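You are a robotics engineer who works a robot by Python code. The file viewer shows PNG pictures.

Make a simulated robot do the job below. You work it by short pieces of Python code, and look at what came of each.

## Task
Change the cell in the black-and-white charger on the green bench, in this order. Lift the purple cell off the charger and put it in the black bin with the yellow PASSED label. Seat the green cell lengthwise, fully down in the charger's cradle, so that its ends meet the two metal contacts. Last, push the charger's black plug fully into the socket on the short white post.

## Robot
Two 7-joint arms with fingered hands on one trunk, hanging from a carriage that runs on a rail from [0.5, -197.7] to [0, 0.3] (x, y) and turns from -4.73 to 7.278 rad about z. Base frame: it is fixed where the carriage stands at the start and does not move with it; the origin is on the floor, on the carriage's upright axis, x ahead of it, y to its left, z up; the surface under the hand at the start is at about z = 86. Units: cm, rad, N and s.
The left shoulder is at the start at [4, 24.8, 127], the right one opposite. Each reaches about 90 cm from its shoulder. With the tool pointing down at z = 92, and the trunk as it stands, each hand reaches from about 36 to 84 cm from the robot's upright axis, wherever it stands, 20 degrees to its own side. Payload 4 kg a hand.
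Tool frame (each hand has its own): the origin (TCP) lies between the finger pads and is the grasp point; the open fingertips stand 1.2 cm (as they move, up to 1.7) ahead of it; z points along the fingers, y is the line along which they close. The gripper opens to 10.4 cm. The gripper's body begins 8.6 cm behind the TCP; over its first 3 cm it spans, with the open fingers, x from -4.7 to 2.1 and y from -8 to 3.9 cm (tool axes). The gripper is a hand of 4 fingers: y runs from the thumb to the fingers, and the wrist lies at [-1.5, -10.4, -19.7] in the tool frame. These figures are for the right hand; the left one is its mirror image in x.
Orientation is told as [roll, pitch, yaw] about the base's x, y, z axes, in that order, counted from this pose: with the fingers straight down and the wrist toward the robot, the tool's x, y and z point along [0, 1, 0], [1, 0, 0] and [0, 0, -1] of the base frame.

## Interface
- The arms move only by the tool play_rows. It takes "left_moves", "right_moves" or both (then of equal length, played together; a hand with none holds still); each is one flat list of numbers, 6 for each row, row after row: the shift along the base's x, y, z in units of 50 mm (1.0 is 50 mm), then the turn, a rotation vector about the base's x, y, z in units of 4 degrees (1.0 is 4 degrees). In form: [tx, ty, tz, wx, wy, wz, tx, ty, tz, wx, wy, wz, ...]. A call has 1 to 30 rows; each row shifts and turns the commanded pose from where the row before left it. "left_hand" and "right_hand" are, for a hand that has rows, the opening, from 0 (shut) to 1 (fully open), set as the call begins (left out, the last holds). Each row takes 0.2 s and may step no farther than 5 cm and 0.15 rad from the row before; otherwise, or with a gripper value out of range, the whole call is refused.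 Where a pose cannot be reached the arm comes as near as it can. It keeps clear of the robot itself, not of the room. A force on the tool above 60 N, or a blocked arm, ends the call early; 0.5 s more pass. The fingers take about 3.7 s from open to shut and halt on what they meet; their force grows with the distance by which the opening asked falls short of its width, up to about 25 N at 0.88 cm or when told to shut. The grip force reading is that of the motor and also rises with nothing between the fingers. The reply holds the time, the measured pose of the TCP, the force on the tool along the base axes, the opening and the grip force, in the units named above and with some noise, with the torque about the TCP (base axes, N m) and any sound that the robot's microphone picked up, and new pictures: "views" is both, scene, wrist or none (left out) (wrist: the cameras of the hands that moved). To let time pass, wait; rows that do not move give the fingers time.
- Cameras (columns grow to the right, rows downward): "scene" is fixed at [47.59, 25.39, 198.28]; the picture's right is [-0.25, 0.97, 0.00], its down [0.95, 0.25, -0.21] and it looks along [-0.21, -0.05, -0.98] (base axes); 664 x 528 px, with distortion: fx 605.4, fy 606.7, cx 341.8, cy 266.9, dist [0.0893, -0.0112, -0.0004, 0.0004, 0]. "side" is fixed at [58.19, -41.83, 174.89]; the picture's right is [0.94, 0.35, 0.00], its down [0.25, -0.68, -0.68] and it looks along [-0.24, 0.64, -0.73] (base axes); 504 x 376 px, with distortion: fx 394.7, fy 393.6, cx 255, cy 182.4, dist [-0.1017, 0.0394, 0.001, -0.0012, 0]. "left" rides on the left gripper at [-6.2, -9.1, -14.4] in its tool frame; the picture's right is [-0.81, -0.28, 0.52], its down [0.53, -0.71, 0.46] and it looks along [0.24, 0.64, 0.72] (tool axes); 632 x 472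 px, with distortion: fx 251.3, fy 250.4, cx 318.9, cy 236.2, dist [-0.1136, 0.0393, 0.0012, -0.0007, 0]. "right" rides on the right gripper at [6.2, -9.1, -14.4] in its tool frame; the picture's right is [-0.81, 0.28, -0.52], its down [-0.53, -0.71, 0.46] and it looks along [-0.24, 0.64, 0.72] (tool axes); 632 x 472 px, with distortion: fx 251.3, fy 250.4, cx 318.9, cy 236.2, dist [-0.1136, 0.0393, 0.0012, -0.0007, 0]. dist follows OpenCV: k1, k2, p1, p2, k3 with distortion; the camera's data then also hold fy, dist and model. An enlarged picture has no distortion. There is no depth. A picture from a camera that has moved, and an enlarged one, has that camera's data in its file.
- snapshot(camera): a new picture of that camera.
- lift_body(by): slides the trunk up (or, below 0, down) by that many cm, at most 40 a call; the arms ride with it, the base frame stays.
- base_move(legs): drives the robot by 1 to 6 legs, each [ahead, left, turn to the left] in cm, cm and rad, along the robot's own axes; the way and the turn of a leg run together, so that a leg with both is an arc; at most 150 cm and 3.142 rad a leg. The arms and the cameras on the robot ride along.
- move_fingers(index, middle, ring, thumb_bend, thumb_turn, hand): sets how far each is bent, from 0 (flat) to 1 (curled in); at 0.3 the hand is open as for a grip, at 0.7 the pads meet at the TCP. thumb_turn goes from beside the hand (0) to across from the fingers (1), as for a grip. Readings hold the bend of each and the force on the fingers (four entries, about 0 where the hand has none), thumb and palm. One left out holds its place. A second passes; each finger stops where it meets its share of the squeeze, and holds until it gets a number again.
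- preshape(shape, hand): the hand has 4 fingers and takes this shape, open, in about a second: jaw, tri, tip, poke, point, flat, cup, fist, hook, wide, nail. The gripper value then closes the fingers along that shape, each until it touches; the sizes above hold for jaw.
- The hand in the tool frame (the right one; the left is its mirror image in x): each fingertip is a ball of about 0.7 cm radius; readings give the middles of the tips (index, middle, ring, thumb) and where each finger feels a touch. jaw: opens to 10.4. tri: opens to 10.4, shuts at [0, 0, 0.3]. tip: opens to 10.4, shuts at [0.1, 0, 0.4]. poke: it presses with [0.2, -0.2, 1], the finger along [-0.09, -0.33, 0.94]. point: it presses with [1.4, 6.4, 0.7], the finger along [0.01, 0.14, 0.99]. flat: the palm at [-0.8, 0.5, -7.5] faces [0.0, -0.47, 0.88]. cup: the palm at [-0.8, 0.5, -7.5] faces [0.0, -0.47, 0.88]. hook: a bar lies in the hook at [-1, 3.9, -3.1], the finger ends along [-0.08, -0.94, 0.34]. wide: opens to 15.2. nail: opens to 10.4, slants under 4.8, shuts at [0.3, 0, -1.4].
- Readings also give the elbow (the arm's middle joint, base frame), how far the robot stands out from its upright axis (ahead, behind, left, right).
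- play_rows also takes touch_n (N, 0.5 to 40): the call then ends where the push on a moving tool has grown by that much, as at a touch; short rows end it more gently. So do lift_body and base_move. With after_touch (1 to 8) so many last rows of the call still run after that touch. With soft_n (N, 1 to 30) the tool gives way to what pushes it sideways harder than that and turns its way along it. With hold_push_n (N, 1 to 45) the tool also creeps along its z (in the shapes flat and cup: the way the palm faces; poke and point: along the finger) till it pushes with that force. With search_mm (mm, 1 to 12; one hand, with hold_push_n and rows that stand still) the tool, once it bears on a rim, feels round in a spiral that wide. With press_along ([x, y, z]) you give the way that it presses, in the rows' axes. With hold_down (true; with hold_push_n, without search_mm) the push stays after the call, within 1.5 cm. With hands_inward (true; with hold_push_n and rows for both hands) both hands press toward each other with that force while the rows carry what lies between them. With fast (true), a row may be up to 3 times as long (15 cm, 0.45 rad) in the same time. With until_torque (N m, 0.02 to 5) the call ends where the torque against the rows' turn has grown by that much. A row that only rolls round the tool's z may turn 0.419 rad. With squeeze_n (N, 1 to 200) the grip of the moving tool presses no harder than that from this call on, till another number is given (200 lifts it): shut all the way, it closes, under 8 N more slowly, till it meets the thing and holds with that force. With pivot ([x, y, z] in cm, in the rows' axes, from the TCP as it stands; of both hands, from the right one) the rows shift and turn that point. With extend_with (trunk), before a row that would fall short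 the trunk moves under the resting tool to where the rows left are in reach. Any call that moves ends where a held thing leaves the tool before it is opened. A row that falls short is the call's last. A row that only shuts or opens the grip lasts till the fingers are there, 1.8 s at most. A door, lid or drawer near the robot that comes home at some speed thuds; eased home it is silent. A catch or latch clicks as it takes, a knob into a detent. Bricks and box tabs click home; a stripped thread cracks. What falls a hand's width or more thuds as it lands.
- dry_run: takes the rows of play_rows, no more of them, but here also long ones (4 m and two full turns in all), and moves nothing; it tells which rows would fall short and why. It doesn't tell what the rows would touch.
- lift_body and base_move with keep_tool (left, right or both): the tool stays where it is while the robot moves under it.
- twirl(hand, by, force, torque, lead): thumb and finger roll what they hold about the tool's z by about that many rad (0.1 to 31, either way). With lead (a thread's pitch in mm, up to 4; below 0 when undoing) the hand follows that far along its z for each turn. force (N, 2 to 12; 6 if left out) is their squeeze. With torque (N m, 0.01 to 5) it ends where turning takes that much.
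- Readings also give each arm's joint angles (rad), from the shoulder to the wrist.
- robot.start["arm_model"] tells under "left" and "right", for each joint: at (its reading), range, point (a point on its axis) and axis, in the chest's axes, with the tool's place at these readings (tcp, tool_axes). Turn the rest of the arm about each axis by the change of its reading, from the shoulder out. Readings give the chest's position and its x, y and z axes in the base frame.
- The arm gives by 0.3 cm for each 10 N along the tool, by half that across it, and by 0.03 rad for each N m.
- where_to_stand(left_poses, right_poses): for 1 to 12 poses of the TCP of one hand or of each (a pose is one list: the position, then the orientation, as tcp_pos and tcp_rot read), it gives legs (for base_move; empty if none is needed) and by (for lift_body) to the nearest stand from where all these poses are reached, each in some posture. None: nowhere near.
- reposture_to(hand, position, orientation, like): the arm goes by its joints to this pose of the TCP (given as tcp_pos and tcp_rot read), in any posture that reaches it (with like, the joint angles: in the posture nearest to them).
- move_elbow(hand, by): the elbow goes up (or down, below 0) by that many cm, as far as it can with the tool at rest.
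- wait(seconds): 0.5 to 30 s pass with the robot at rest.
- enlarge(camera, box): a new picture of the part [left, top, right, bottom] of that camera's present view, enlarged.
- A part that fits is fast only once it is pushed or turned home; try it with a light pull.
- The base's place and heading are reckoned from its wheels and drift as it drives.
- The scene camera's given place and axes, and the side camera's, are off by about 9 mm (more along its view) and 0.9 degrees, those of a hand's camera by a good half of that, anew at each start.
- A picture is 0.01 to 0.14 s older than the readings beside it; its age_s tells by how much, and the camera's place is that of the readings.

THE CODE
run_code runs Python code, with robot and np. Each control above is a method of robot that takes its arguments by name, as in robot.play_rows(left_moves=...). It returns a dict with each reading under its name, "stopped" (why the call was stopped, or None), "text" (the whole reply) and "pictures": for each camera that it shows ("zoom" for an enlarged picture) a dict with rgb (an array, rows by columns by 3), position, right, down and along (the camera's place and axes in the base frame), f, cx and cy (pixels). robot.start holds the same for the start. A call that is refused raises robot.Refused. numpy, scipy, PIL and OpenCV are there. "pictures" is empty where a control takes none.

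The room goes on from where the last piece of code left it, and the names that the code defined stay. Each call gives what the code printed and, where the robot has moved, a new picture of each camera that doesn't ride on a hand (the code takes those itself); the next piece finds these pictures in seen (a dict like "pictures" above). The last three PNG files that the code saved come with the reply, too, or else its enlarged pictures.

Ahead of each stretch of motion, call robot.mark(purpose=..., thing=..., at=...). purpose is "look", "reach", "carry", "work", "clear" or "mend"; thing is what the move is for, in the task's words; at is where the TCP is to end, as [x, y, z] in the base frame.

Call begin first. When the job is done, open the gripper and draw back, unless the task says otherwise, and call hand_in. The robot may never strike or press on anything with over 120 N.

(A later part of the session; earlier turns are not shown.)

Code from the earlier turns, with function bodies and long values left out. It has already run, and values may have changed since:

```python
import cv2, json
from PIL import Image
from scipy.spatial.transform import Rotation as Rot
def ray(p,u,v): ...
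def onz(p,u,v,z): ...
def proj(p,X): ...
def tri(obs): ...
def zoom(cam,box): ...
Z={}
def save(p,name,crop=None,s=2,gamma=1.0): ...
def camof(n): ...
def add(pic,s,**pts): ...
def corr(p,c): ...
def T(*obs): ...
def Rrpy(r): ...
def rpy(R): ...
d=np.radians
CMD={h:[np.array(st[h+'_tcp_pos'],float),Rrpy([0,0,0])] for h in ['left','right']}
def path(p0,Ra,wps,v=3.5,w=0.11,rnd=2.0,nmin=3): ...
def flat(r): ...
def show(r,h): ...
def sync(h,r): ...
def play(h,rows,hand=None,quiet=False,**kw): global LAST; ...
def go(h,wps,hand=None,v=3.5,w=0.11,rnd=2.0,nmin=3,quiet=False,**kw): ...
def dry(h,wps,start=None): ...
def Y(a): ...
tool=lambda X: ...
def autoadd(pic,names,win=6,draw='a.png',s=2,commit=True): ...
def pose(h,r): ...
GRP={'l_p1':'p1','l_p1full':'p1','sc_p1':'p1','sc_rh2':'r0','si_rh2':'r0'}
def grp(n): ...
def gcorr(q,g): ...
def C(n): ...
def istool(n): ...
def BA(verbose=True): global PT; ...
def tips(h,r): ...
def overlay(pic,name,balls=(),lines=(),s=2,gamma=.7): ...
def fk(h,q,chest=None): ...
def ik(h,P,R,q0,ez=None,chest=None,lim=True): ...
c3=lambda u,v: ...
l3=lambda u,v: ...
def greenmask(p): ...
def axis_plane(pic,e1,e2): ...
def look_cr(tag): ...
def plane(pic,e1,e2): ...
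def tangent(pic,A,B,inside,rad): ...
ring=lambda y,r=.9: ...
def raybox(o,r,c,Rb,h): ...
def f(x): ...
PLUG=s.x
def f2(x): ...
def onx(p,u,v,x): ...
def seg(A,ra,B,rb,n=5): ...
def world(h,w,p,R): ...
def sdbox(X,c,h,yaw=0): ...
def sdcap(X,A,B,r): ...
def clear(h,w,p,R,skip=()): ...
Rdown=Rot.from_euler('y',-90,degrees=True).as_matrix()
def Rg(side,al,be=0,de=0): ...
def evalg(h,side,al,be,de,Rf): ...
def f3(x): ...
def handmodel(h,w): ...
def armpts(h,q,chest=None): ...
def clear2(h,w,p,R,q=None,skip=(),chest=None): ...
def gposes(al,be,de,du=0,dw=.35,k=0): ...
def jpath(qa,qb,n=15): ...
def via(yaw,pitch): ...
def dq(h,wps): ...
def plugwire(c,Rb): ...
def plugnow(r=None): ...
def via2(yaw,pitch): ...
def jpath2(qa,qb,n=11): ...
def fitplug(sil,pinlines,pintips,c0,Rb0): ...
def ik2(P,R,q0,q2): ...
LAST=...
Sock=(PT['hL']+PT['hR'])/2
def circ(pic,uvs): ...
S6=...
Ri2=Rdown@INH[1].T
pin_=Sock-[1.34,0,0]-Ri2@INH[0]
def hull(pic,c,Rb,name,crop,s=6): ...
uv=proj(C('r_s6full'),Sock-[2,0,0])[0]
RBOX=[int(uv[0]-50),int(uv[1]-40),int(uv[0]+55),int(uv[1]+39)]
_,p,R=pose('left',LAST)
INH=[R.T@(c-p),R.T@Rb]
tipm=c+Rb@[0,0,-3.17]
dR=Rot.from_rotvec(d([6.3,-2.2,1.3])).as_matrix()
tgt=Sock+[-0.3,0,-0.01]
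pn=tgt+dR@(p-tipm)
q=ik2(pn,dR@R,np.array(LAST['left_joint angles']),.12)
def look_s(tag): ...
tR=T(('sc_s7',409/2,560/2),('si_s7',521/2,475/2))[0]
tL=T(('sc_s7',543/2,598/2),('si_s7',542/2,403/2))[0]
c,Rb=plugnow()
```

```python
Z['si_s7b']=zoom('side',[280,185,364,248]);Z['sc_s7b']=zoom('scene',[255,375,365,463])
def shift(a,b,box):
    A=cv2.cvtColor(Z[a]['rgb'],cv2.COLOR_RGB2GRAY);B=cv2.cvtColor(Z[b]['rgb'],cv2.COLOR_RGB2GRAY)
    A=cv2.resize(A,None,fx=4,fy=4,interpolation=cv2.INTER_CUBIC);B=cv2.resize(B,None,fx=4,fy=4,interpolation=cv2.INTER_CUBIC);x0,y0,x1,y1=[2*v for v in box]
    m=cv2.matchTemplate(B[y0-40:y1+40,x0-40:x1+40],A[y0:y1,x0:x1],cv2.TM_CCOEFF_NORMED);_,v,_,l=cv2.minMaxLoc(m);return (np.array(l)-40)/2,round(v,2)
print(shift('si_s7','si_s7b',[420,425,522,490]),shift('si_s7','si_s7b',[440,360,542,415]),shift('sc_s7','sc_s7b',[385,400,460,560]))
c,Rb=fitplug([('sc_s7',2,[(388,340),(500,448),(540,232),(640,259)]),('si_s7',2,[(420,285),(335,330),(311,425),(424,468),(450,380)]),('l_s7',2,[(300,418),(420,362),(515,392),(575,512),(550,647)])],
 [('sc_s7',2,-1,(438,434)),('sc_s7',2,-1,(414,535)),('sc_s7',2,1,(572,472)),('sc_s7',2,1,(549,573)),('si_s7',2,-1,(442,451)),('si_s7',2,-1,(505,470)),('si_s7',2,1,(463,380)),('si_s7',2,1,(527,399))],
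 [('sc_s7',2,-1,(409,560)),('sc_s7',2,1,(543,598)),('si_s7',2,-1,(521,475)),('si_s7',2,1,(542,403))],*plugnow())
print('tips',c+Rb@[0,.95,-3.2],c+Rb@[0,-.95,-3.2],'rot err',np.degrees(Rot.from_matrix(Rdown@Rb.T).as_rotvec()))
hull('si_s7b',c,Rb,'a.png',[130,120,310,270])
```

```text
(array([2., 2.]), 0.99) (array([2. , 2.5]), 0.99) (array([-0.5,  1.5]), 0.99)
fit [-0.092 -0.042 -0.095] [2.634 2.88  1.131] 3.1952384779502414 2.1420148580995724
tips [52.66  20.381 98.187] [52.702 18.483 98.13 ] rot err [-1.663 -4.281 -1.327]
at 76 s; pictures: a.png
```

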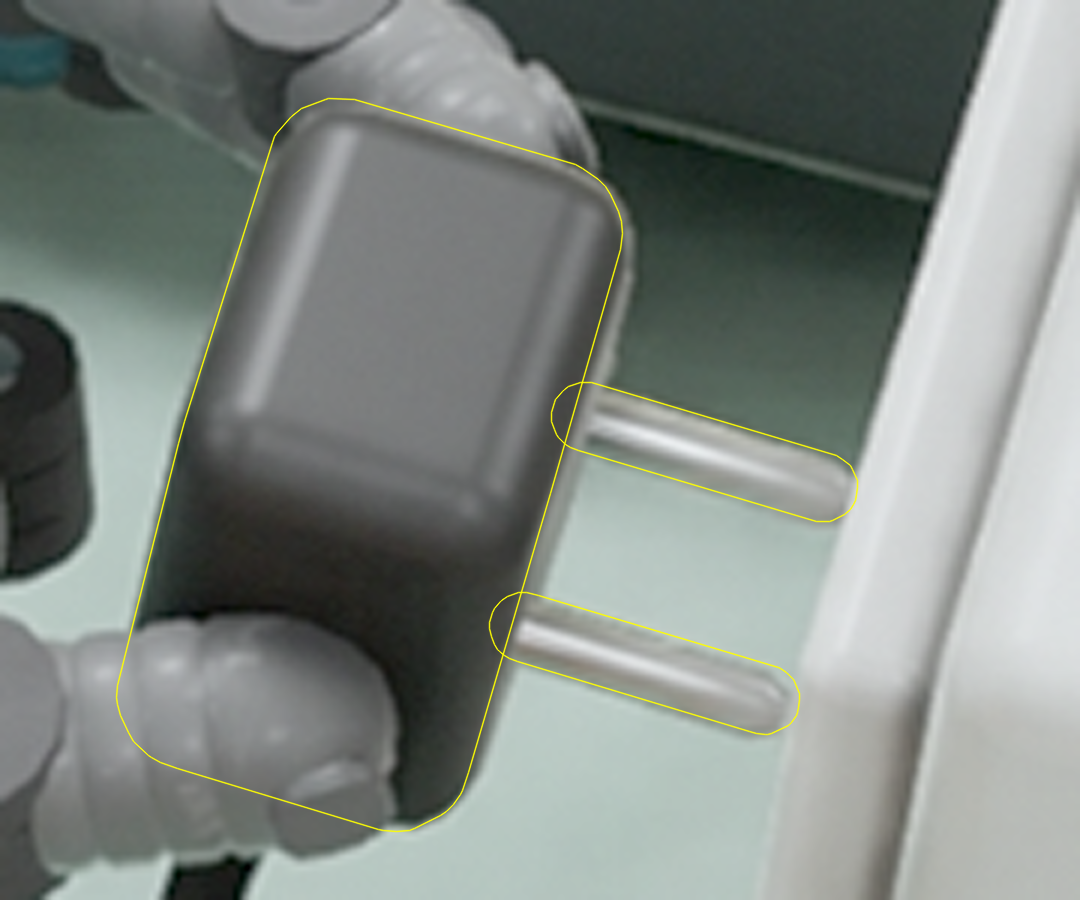

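```python
_,p,R=pose('left',LAST)
tipm=np.array([52.70,19.435,98.12]);rv=np.array([-2.5,-2.0,-1.0]);dR=Rot.from_rotvec(d(rv)).as_matrix()
tgt=np.array([52.72,Sock[1],Sock[2]+0.01]);dp=tgt+dR@(p-tipm)-p;print(dp)
q=ik2(p+dp,dR@R,np.array(LAST['left_joint angles']),.23);print(clear2('left',3.3,p+dp,dR@R,q)[:3])
robot.mark(purpose='work',thing='push the plug into the socket',at=[51.5,19.5,98.5])
row=np.array(list(dp/5)+list(rv/4))
rows=[row*.5,row*.5]+[[0.1/5,0,0,0,0,0]]*8
r=play('left',rows,touch_n=6)
look_s('s8')
```

```text
[0.014 0.141 0.187]
[(1.02, 'bench', 'drum'), (1.25, 'pink', 'drum'), (2.18, 'plate', 'middle')]
t 78.3 stopped: None
  tcp_pos [50.01, 19.59, 98.49]
  tcp_rot [-1.819, -0.023, 1.512]
  contact_force [-3.5, -2.5, 0.9]
  torque [-0.12, 0.11, -0.07]
  grip_width 2.82
  grip_force 22.2
  finger forces [9.6, 11.1, 0.0, 0.0, 23.0, 0.0]
  fingertips [[-0.83, 2.16, 0.37], [0.8, 2.22, 0.37], [2.5, -0.39, -6.47], [0.16, -2.27, 0.3]]
  joint angles [-0.068, 0.229, -0.672, 1.503, 1.417, 1.332, 0.463]
  elbow [3.93, 30.25, 104.0]
 | left_touch: [[-0.8, 1.71, 0.36], [0.92, 1.74, 0.47], -, [0.14, -1.96, 0.29]]
 | left joints allow a turn about the tool's z of: [6.283, -4.363]
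 | chest position: [-0.04, -0.11, 136.13]
 | stops so far: 1
at 78 s; pictures: scene, side, a.png, b.png, c.png
```

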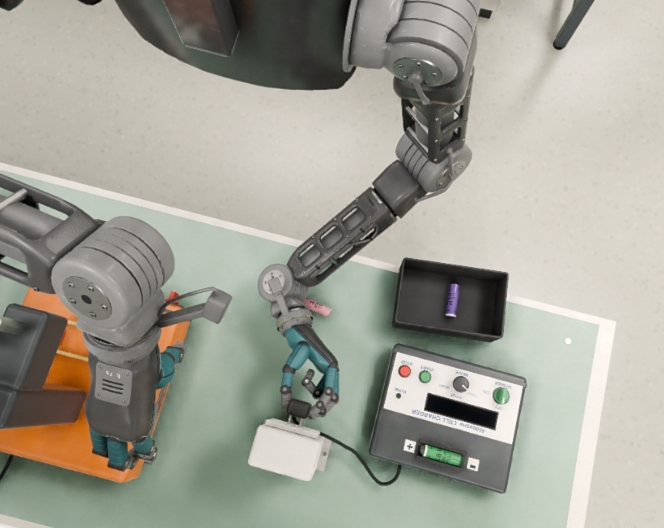

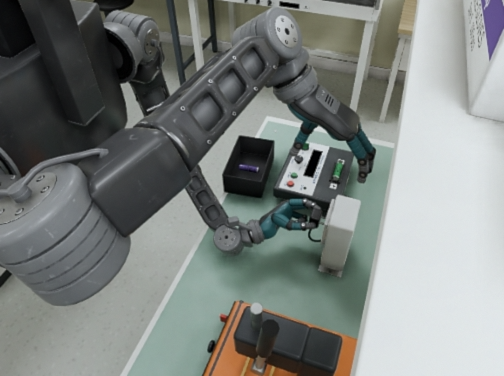

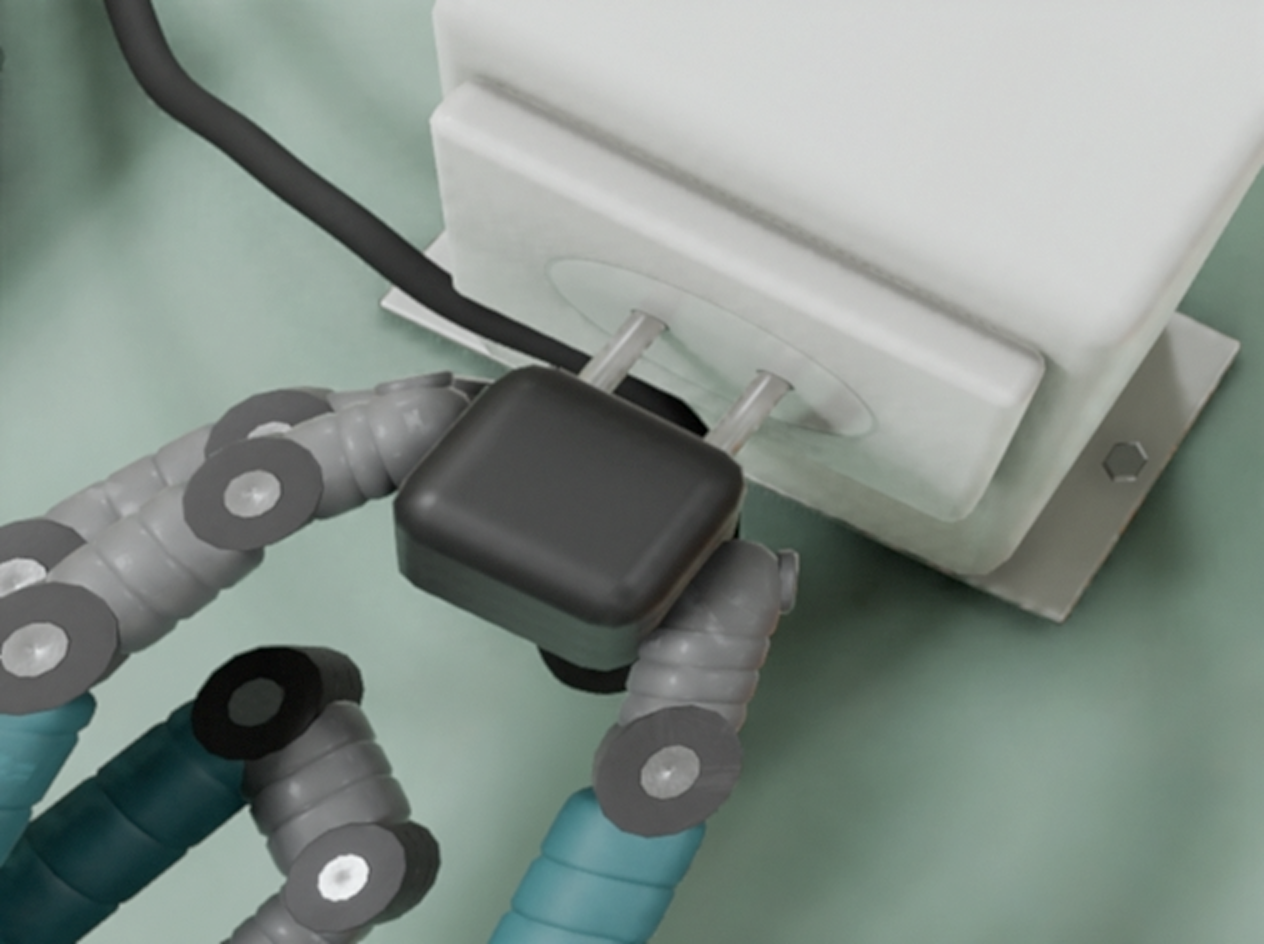

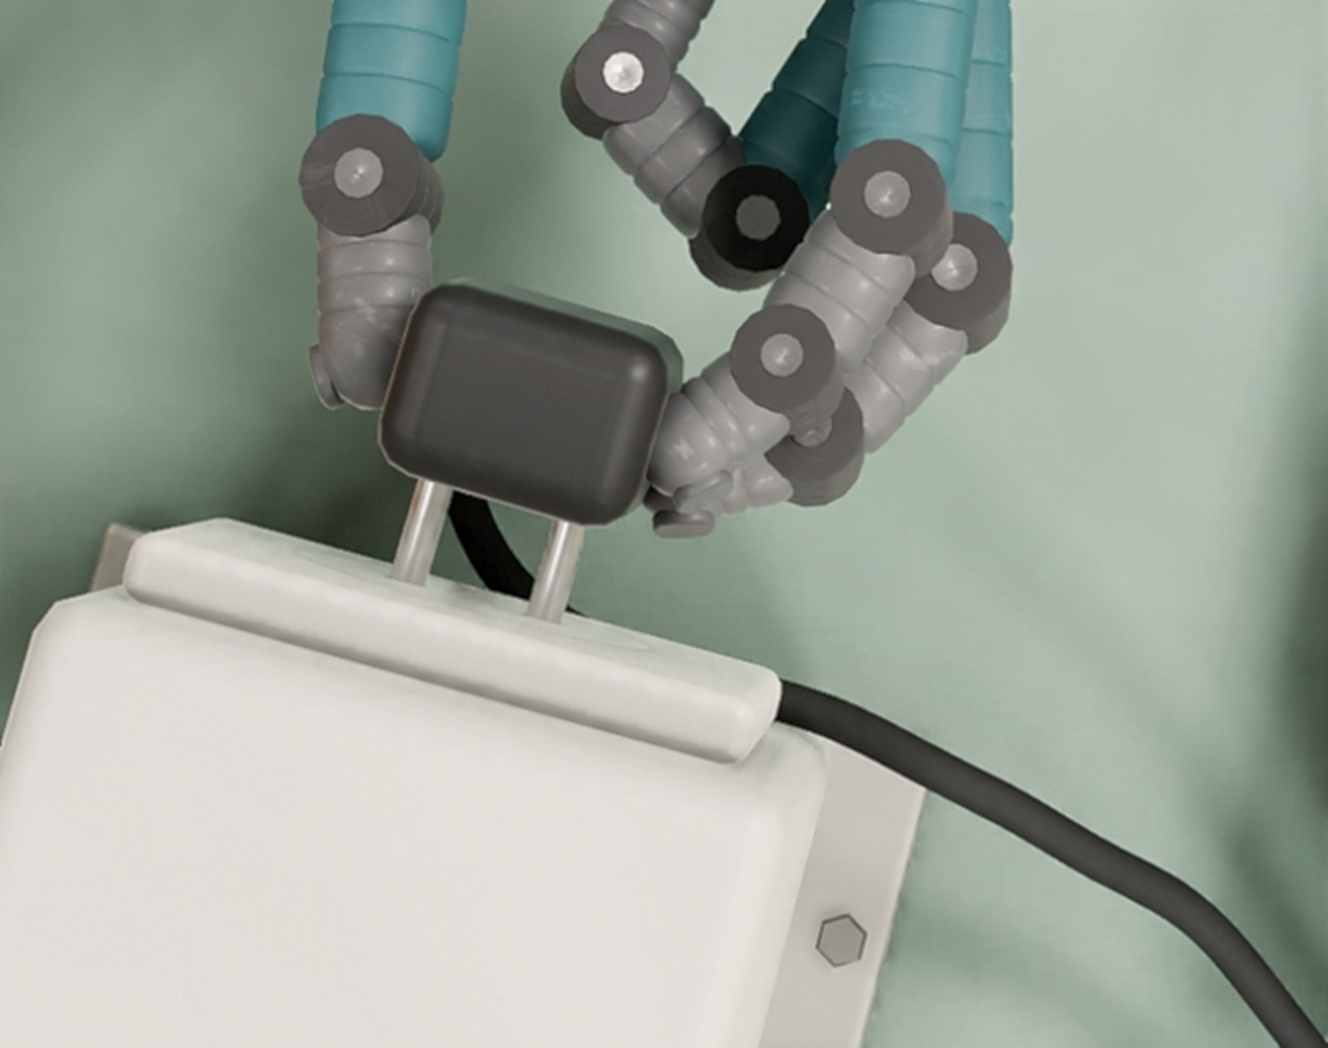

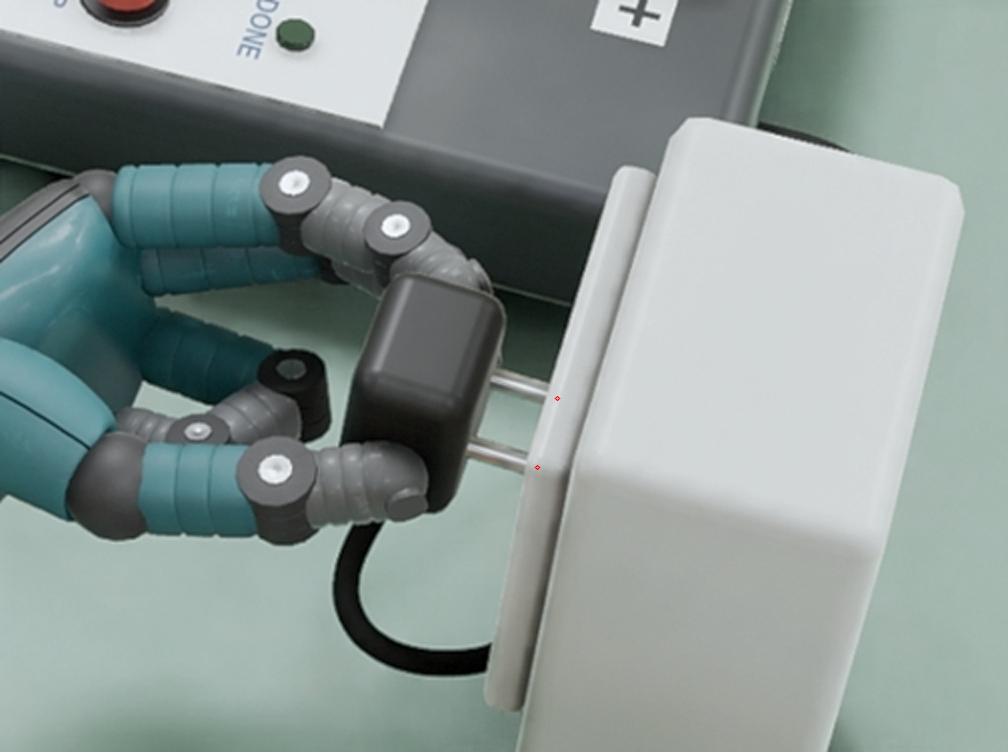

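```python
robot.mark(purpose='work',thing='push the plug into the socket',at=[51.5,19.5,98.45])
rows=[[0.16/5,-0.04/5,-0.01/5,0,0,0]]*2+[[0.16/5,0,-0.004/5,0,0,0]]*13
r=play('left',rows,touch_n=24,squeeze_n=200)
look_s('s9')
```

```text
t 81.7 stopped: None
  tcp_pos [51.41, 19.52, 98.31]
  tcp_rot [-1.819, -0.031, 1.517]
  contact_force [-19.6, 0.1, 4.4]
  torque [0.14, -0.01, 0.03]
  grip_width 2.86
  grip_force 24.7
  finger forces [11.9, 14.9, 0.0, 0.0, 27.4, 0.0]
  fingertips [[-0.83, 2.16, 0.37], [0.87, 2.16, 0.27], [2.5, -0.39, -6.47], [-0.15, -2.26, 0.37]]
  joint angles [-0.024, 0.206, -0.663, 1.449, 1.417, 1.318, 0.471]
  elbow [5.87, 29.59, 103.74]
 | left_touch: [[-0.86, 1.85, 0.41], [0.88, 1.61, 0.32], -, [-0.18, -1.77, 0.3]]
 | left joints allow a turn about the tool's z of: [6.283, -4.363]
 | chest position: [-0.25, -0.05, 136.06]
 | heard: snap
 | stops so far: 1
at 82 s; pictures: scene, side, a.png, b.png, c.png
```

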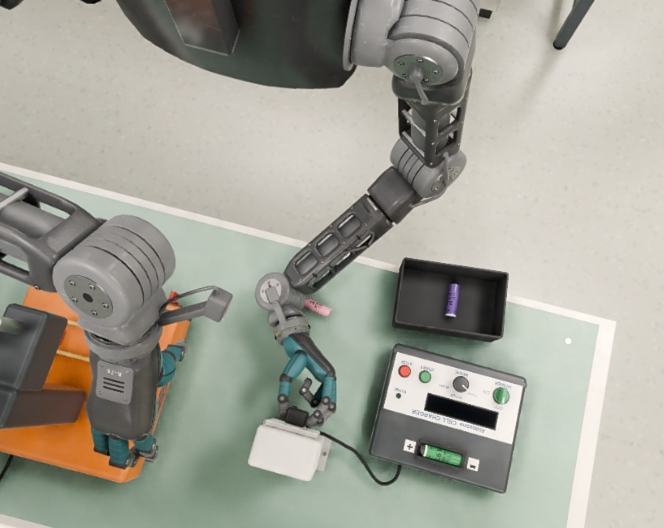

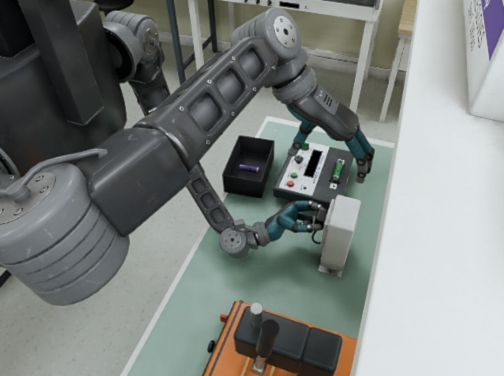

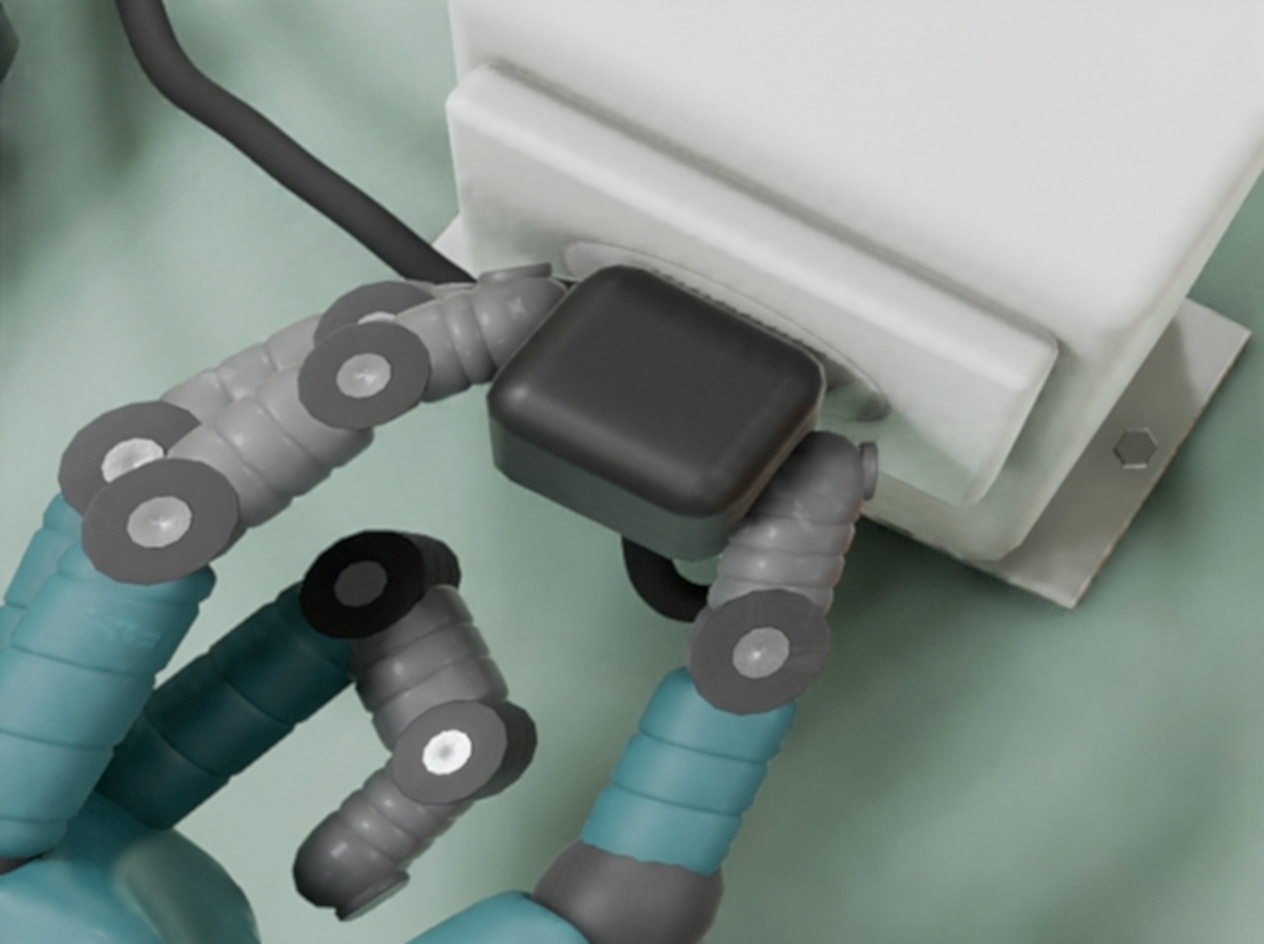

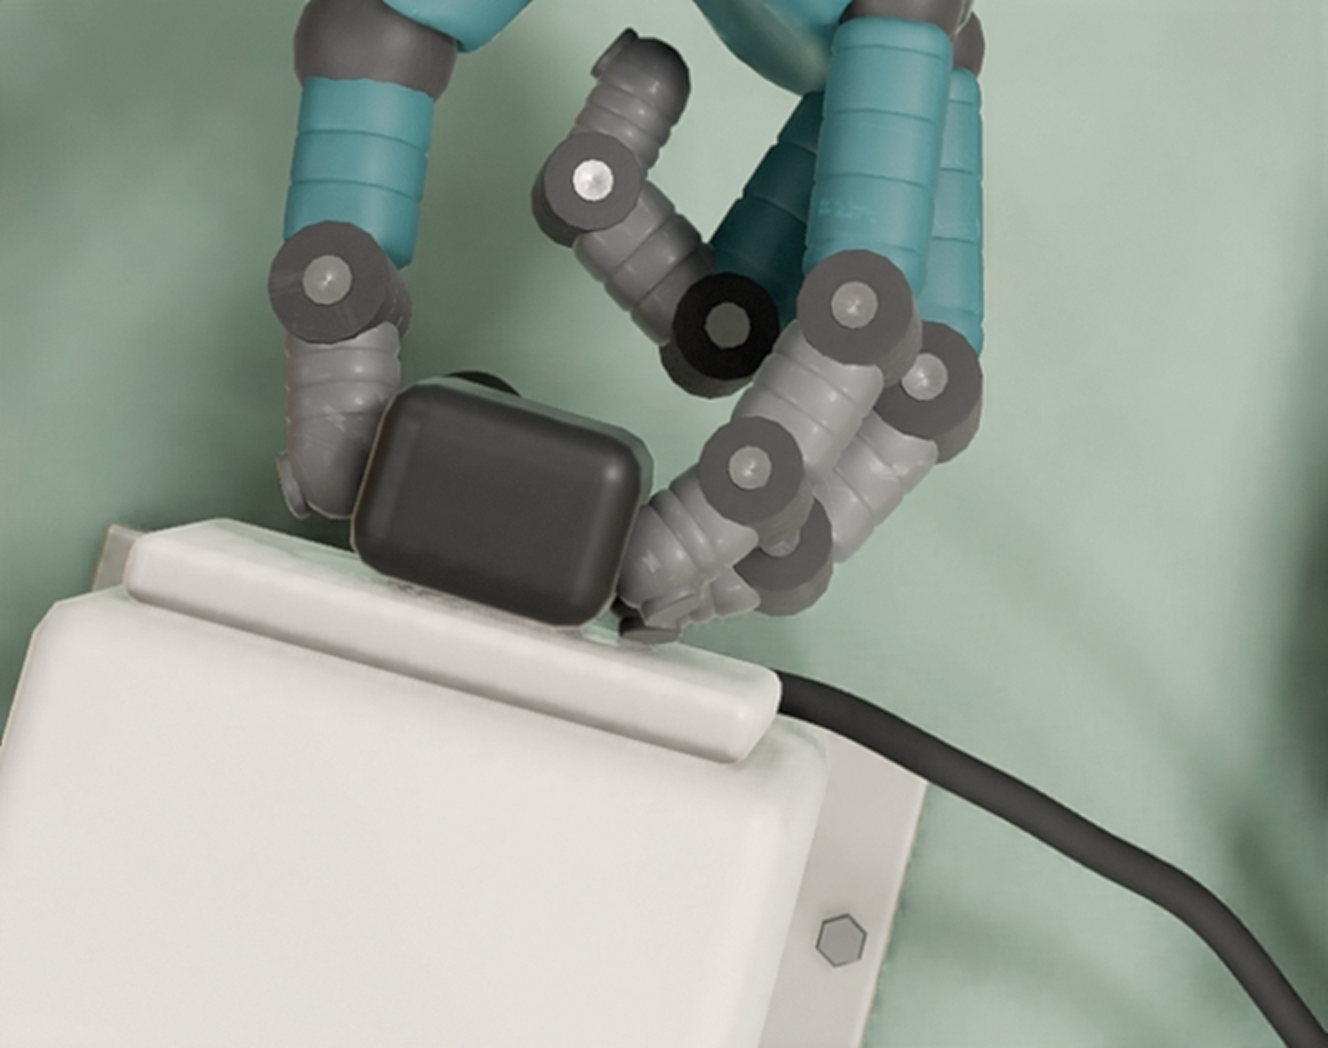

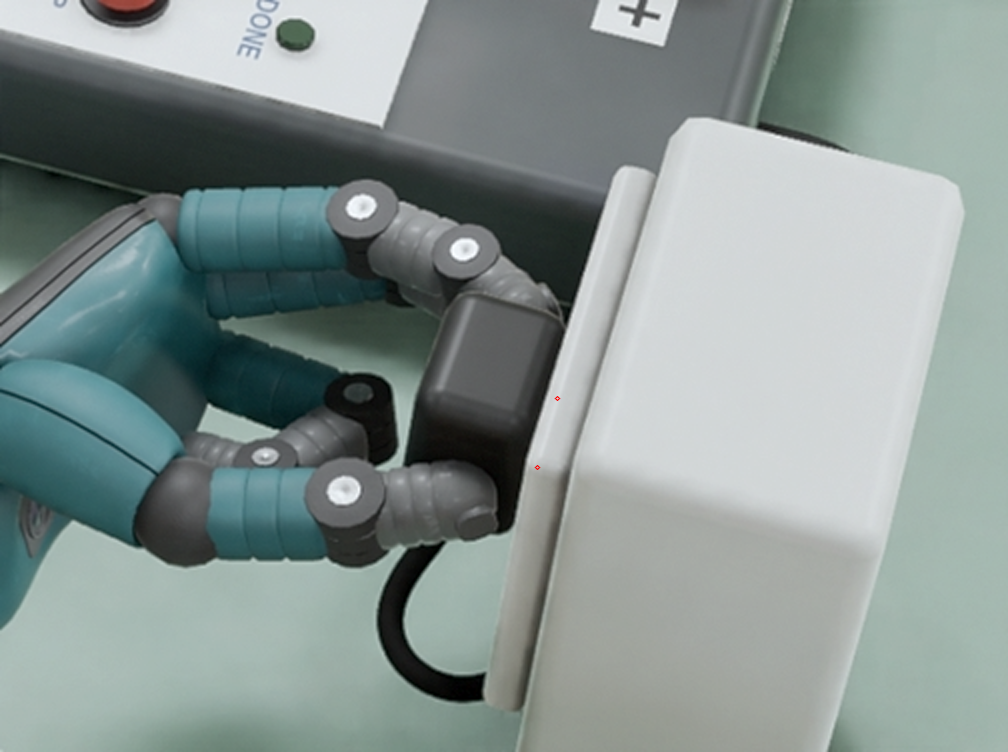

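```python
print(CMD['left'][0])
robot.mark(purpose='work',thing='check the plug with a light pull',at=[51.3,19.5,98.35])
dx=51.15-CMD['left'][0][0];print(dx)
r=play('left',[[dx/5/5,0,0,0,0,0]]*5+[[0]*6]*3)
look_s('s10');print(shift('sc_s9','sc_s10',[400,520,600,615]))
```

```text
[52.464 19.563 98.456]
-1.313521553244577
t 83.5 stopped: None
  tcp_pos [51.41, 19.44, 98.51]
  tcp_rot [-1.82, -0.026, 1.514]
  contact_force [3.0, -0.7, -3.6]
  torque [0.0, 0.05, 0.01]
  grip_width 2.76
  grip_force 24.9
  finger forces [10.7, 13.5, 0.1, 0.0, 24.2, 0.1]
  fingertips [[-0.83, 2.16, 0.37], [0.88, 2.19, 0.38], [2.5, -0.39, -6.47], [-0.04, -2.29, 0.28]]
  joint angles [-0.038, 0.209, -0.661, 1.468, 1.415, 1.316, 0.466]
  elbow [5.02, 29.8, 103.97]
 | left_mean force: [1.8, -0.35, -3.46]
 | left_touch: [[-0.83, 1.8, 0.4], [0.93, 1.91, 0.41], -, [0.08, -1.77, 0.31]]
 | left joints allow a turn about the tool's z of: [6.283, -4.363]
 | chest position: [-0.12, -0.07, 136.18]
 | stops so far: 1
(array([-1.,  1.]), 1.0)
at 84 s; pictures: scene, side, a.png, b.png, c.png
```

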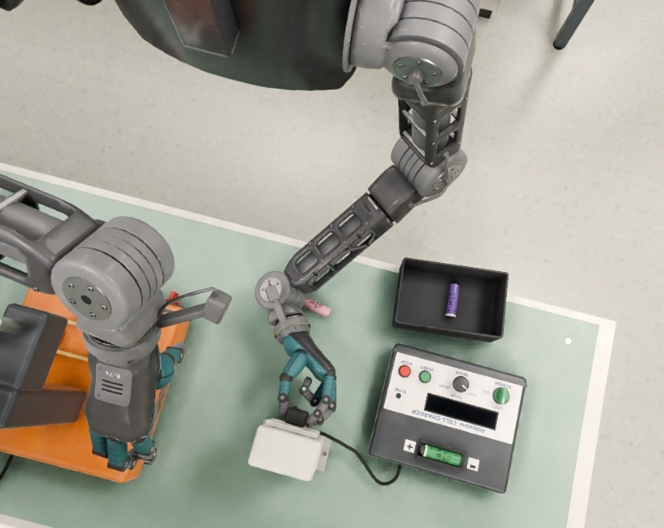

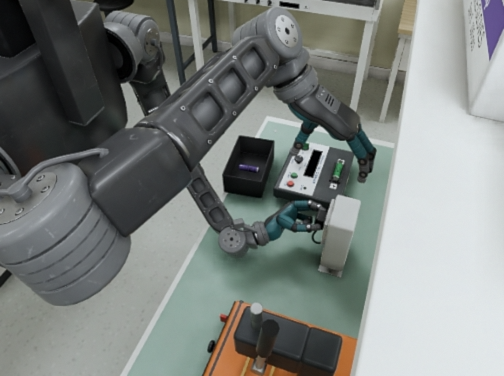

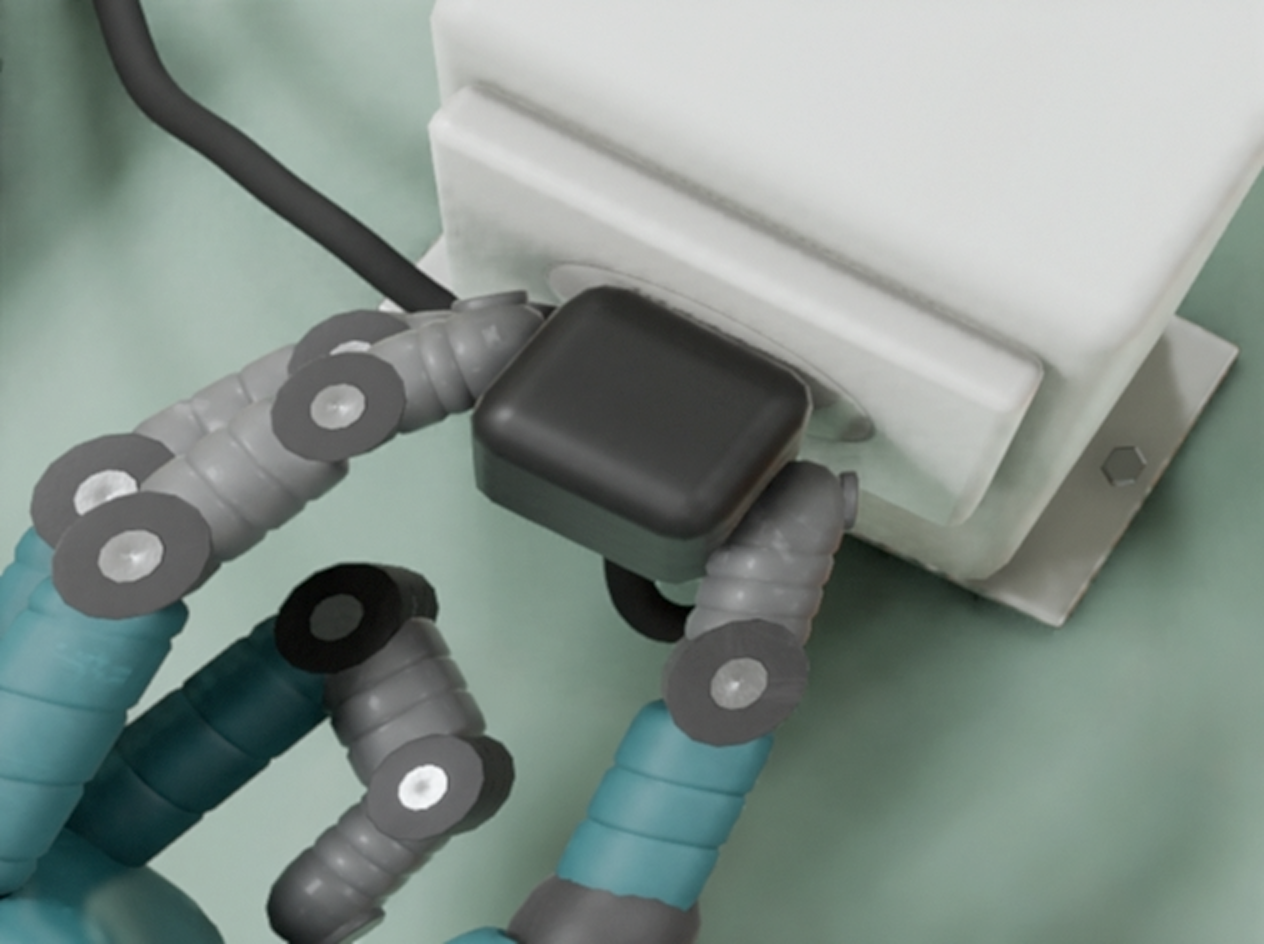

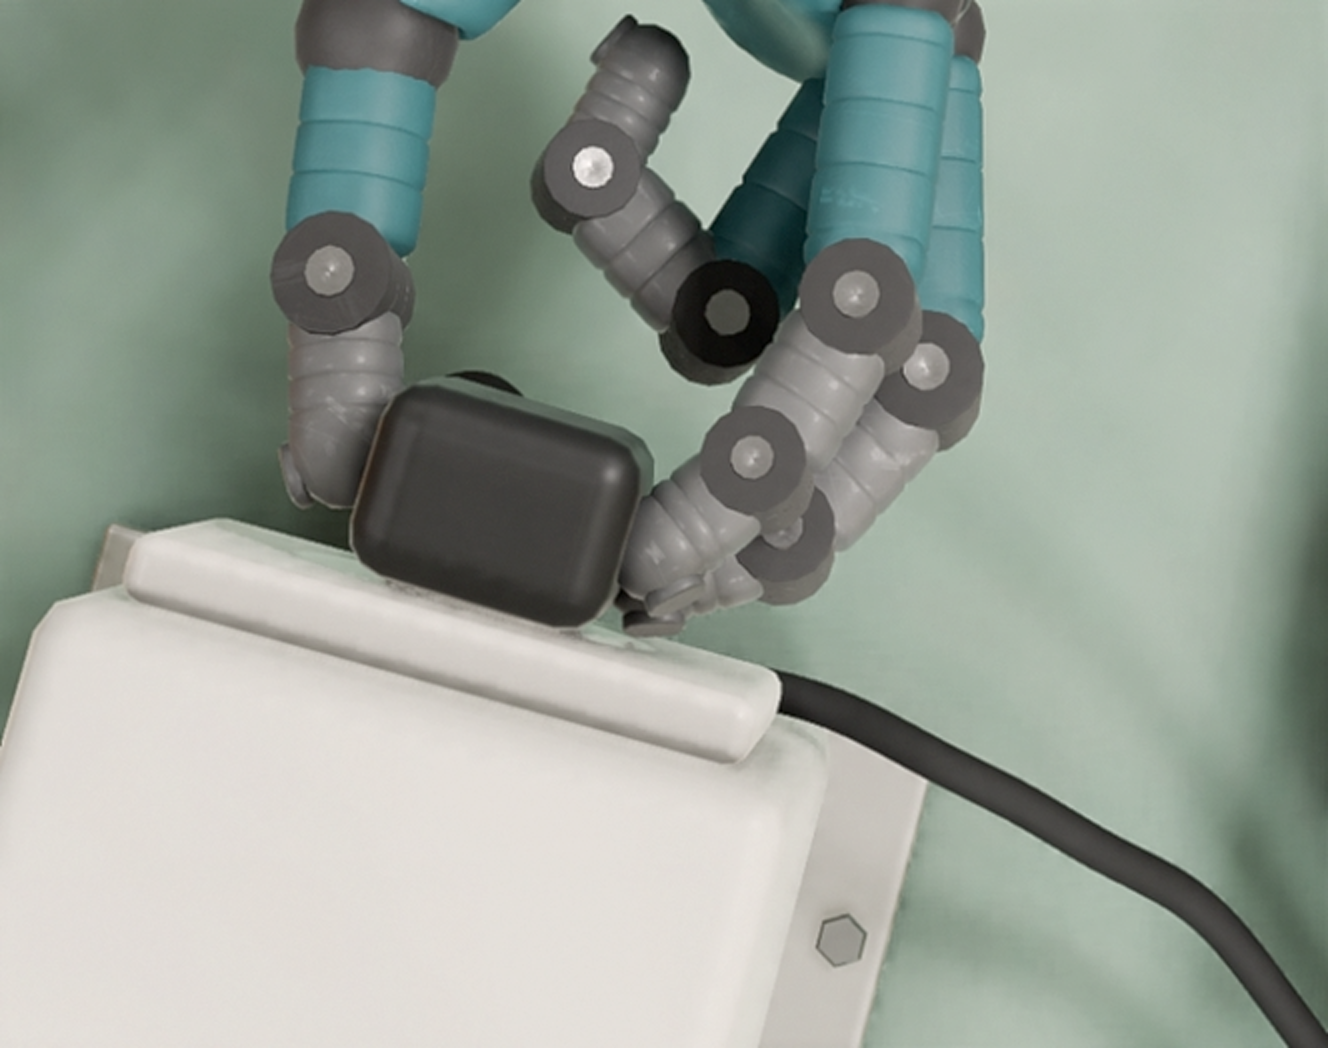

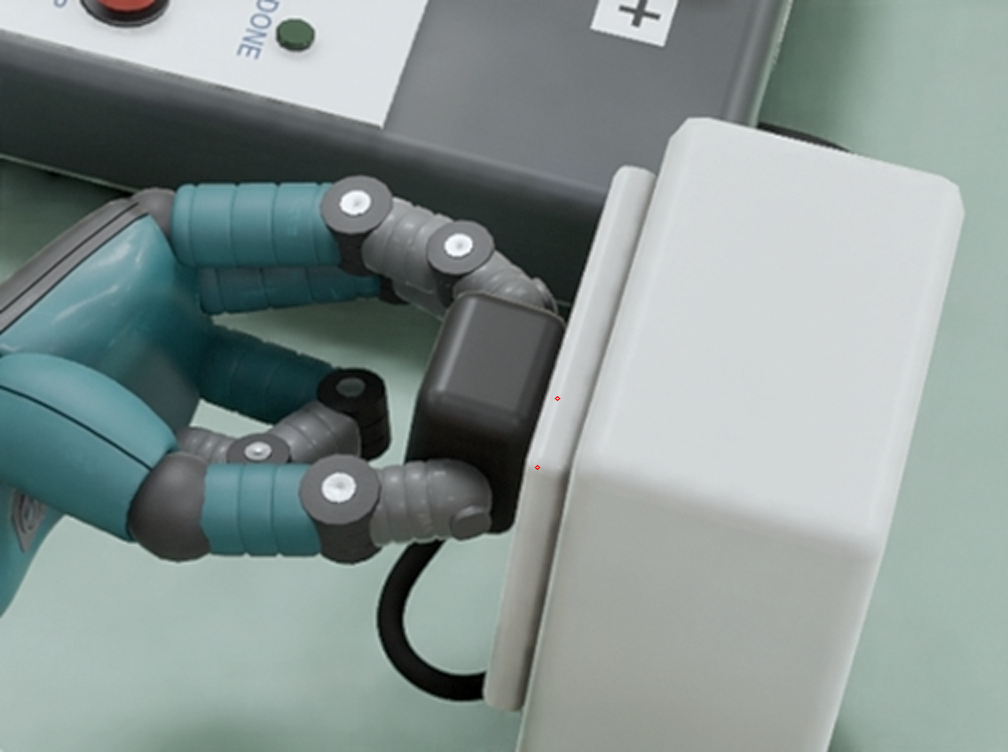

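```python
Rend=Rot.from_euler('y',10,degrees=True).as_matrix()@CMD['left'][1]
rows,Pn,Rn=path(*CMD['left'],[([47.5,19.5,100],None),([42,19,106],Rend)],v=1.8,w=0.06,rnd=1.5)
q=np.array(LAST['left_joint angles']);w_=[]
for p,R in zip(Pn,Rn):
    q=ik2(p,R.as_matrix(),q,.25);w_.append(clear2('left',6,p,R.as_matrix(),q)[0])
print(w_)
dr=robot.dry_run(left_moves=flat(rows));print(dr['text'])
if 'every row is in reach' in dr['text']:
    robot.mark(purpose='clear',thing="charger's black plug",at=[42,19,106])
    r=play('left',np.zeros((1,6)),hand=0.52,quiet=True);print(r['left_grip_width'],r['left_finger forces'],r['left_contact_force'])
    r=play('left',rows,hand=1.0)
Z['sc_end']=zoom('scene',[230,240,550,510]);save(Z['sc_end'],'a.png',s=2,gamma=.8)
Z['sc_s11']=zoom('scene',[255,375,365,463]);print(shift('sc_s9','sc_s11',[400,520,600,615]));save(Z['sc_s11'],'b.png',s=1.5,gamma=.8)
Z['si_end']=zoom('side',[215,125,385,280]);save(Z['si_end'],'c.png',s=2,gamma=.8)
```

```text
[(0.31, 'plate', 'middle'), (0.84, 'plate', 'middle'), (1.69, 'bench', 'drum'), (2.45, 'pink', 'drum'), (3.93, 'pink', 'flange'), (5.88, 'pink', 'flange'), (7.19, 'plate', 'middle'), (8.51, 'plate', 'middle'), (9.45, 'plate', 'middle'), (9.94, 'plate', 'middle')]
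every row is in reach
left fingertips at the last pose, as now bent (base frame): [[42.6, 21.1, 106.9], [42.7, 21.1, 105.2], [35.8, 19.0, 103.1], [42.3, 16.6, 106.0]]
5.51 [0.0, 0.4, 0.1, 0.0, 0.1, 0.1] [-0.6, -0.2, 0.4]
t 87.8 stopped: None
  tcp_pos [42.04, 19.0, 106.09]
  tcp_rot [-1.643, -0.015, 1.511]
  contact_force [-0.6, 0.1, 0.0]
  torque [-0.01, 0.04, 0.01]
  grip_width 9.72
  grip_force 0.1
  finger forces [0.1, 0.0, 0.0, 0.0, 0.0, 0.1]
  fingertips [[-0.95, 5.78, 0.31], [0.72, 5.92, 0.42], [2.58, -0.68, -5.62], [-0.01, -5.98, 0.23]]
  joint angles [-0.354, 0.305, -0.658, 2.044, 1.515, 1.302, 0.04]
  elbow [-4.68, 32.81, 105.77]
 | left joints allow a turn about the tool's z of: [6.109, -1.571]
 | chest position: [-0.17, -0.01, 136.24]
 | stops so far: 1
(array([-1.,  1.]), 1.0)
at 90 s; pictures: scene, side, a.png, b.png, c.png
```

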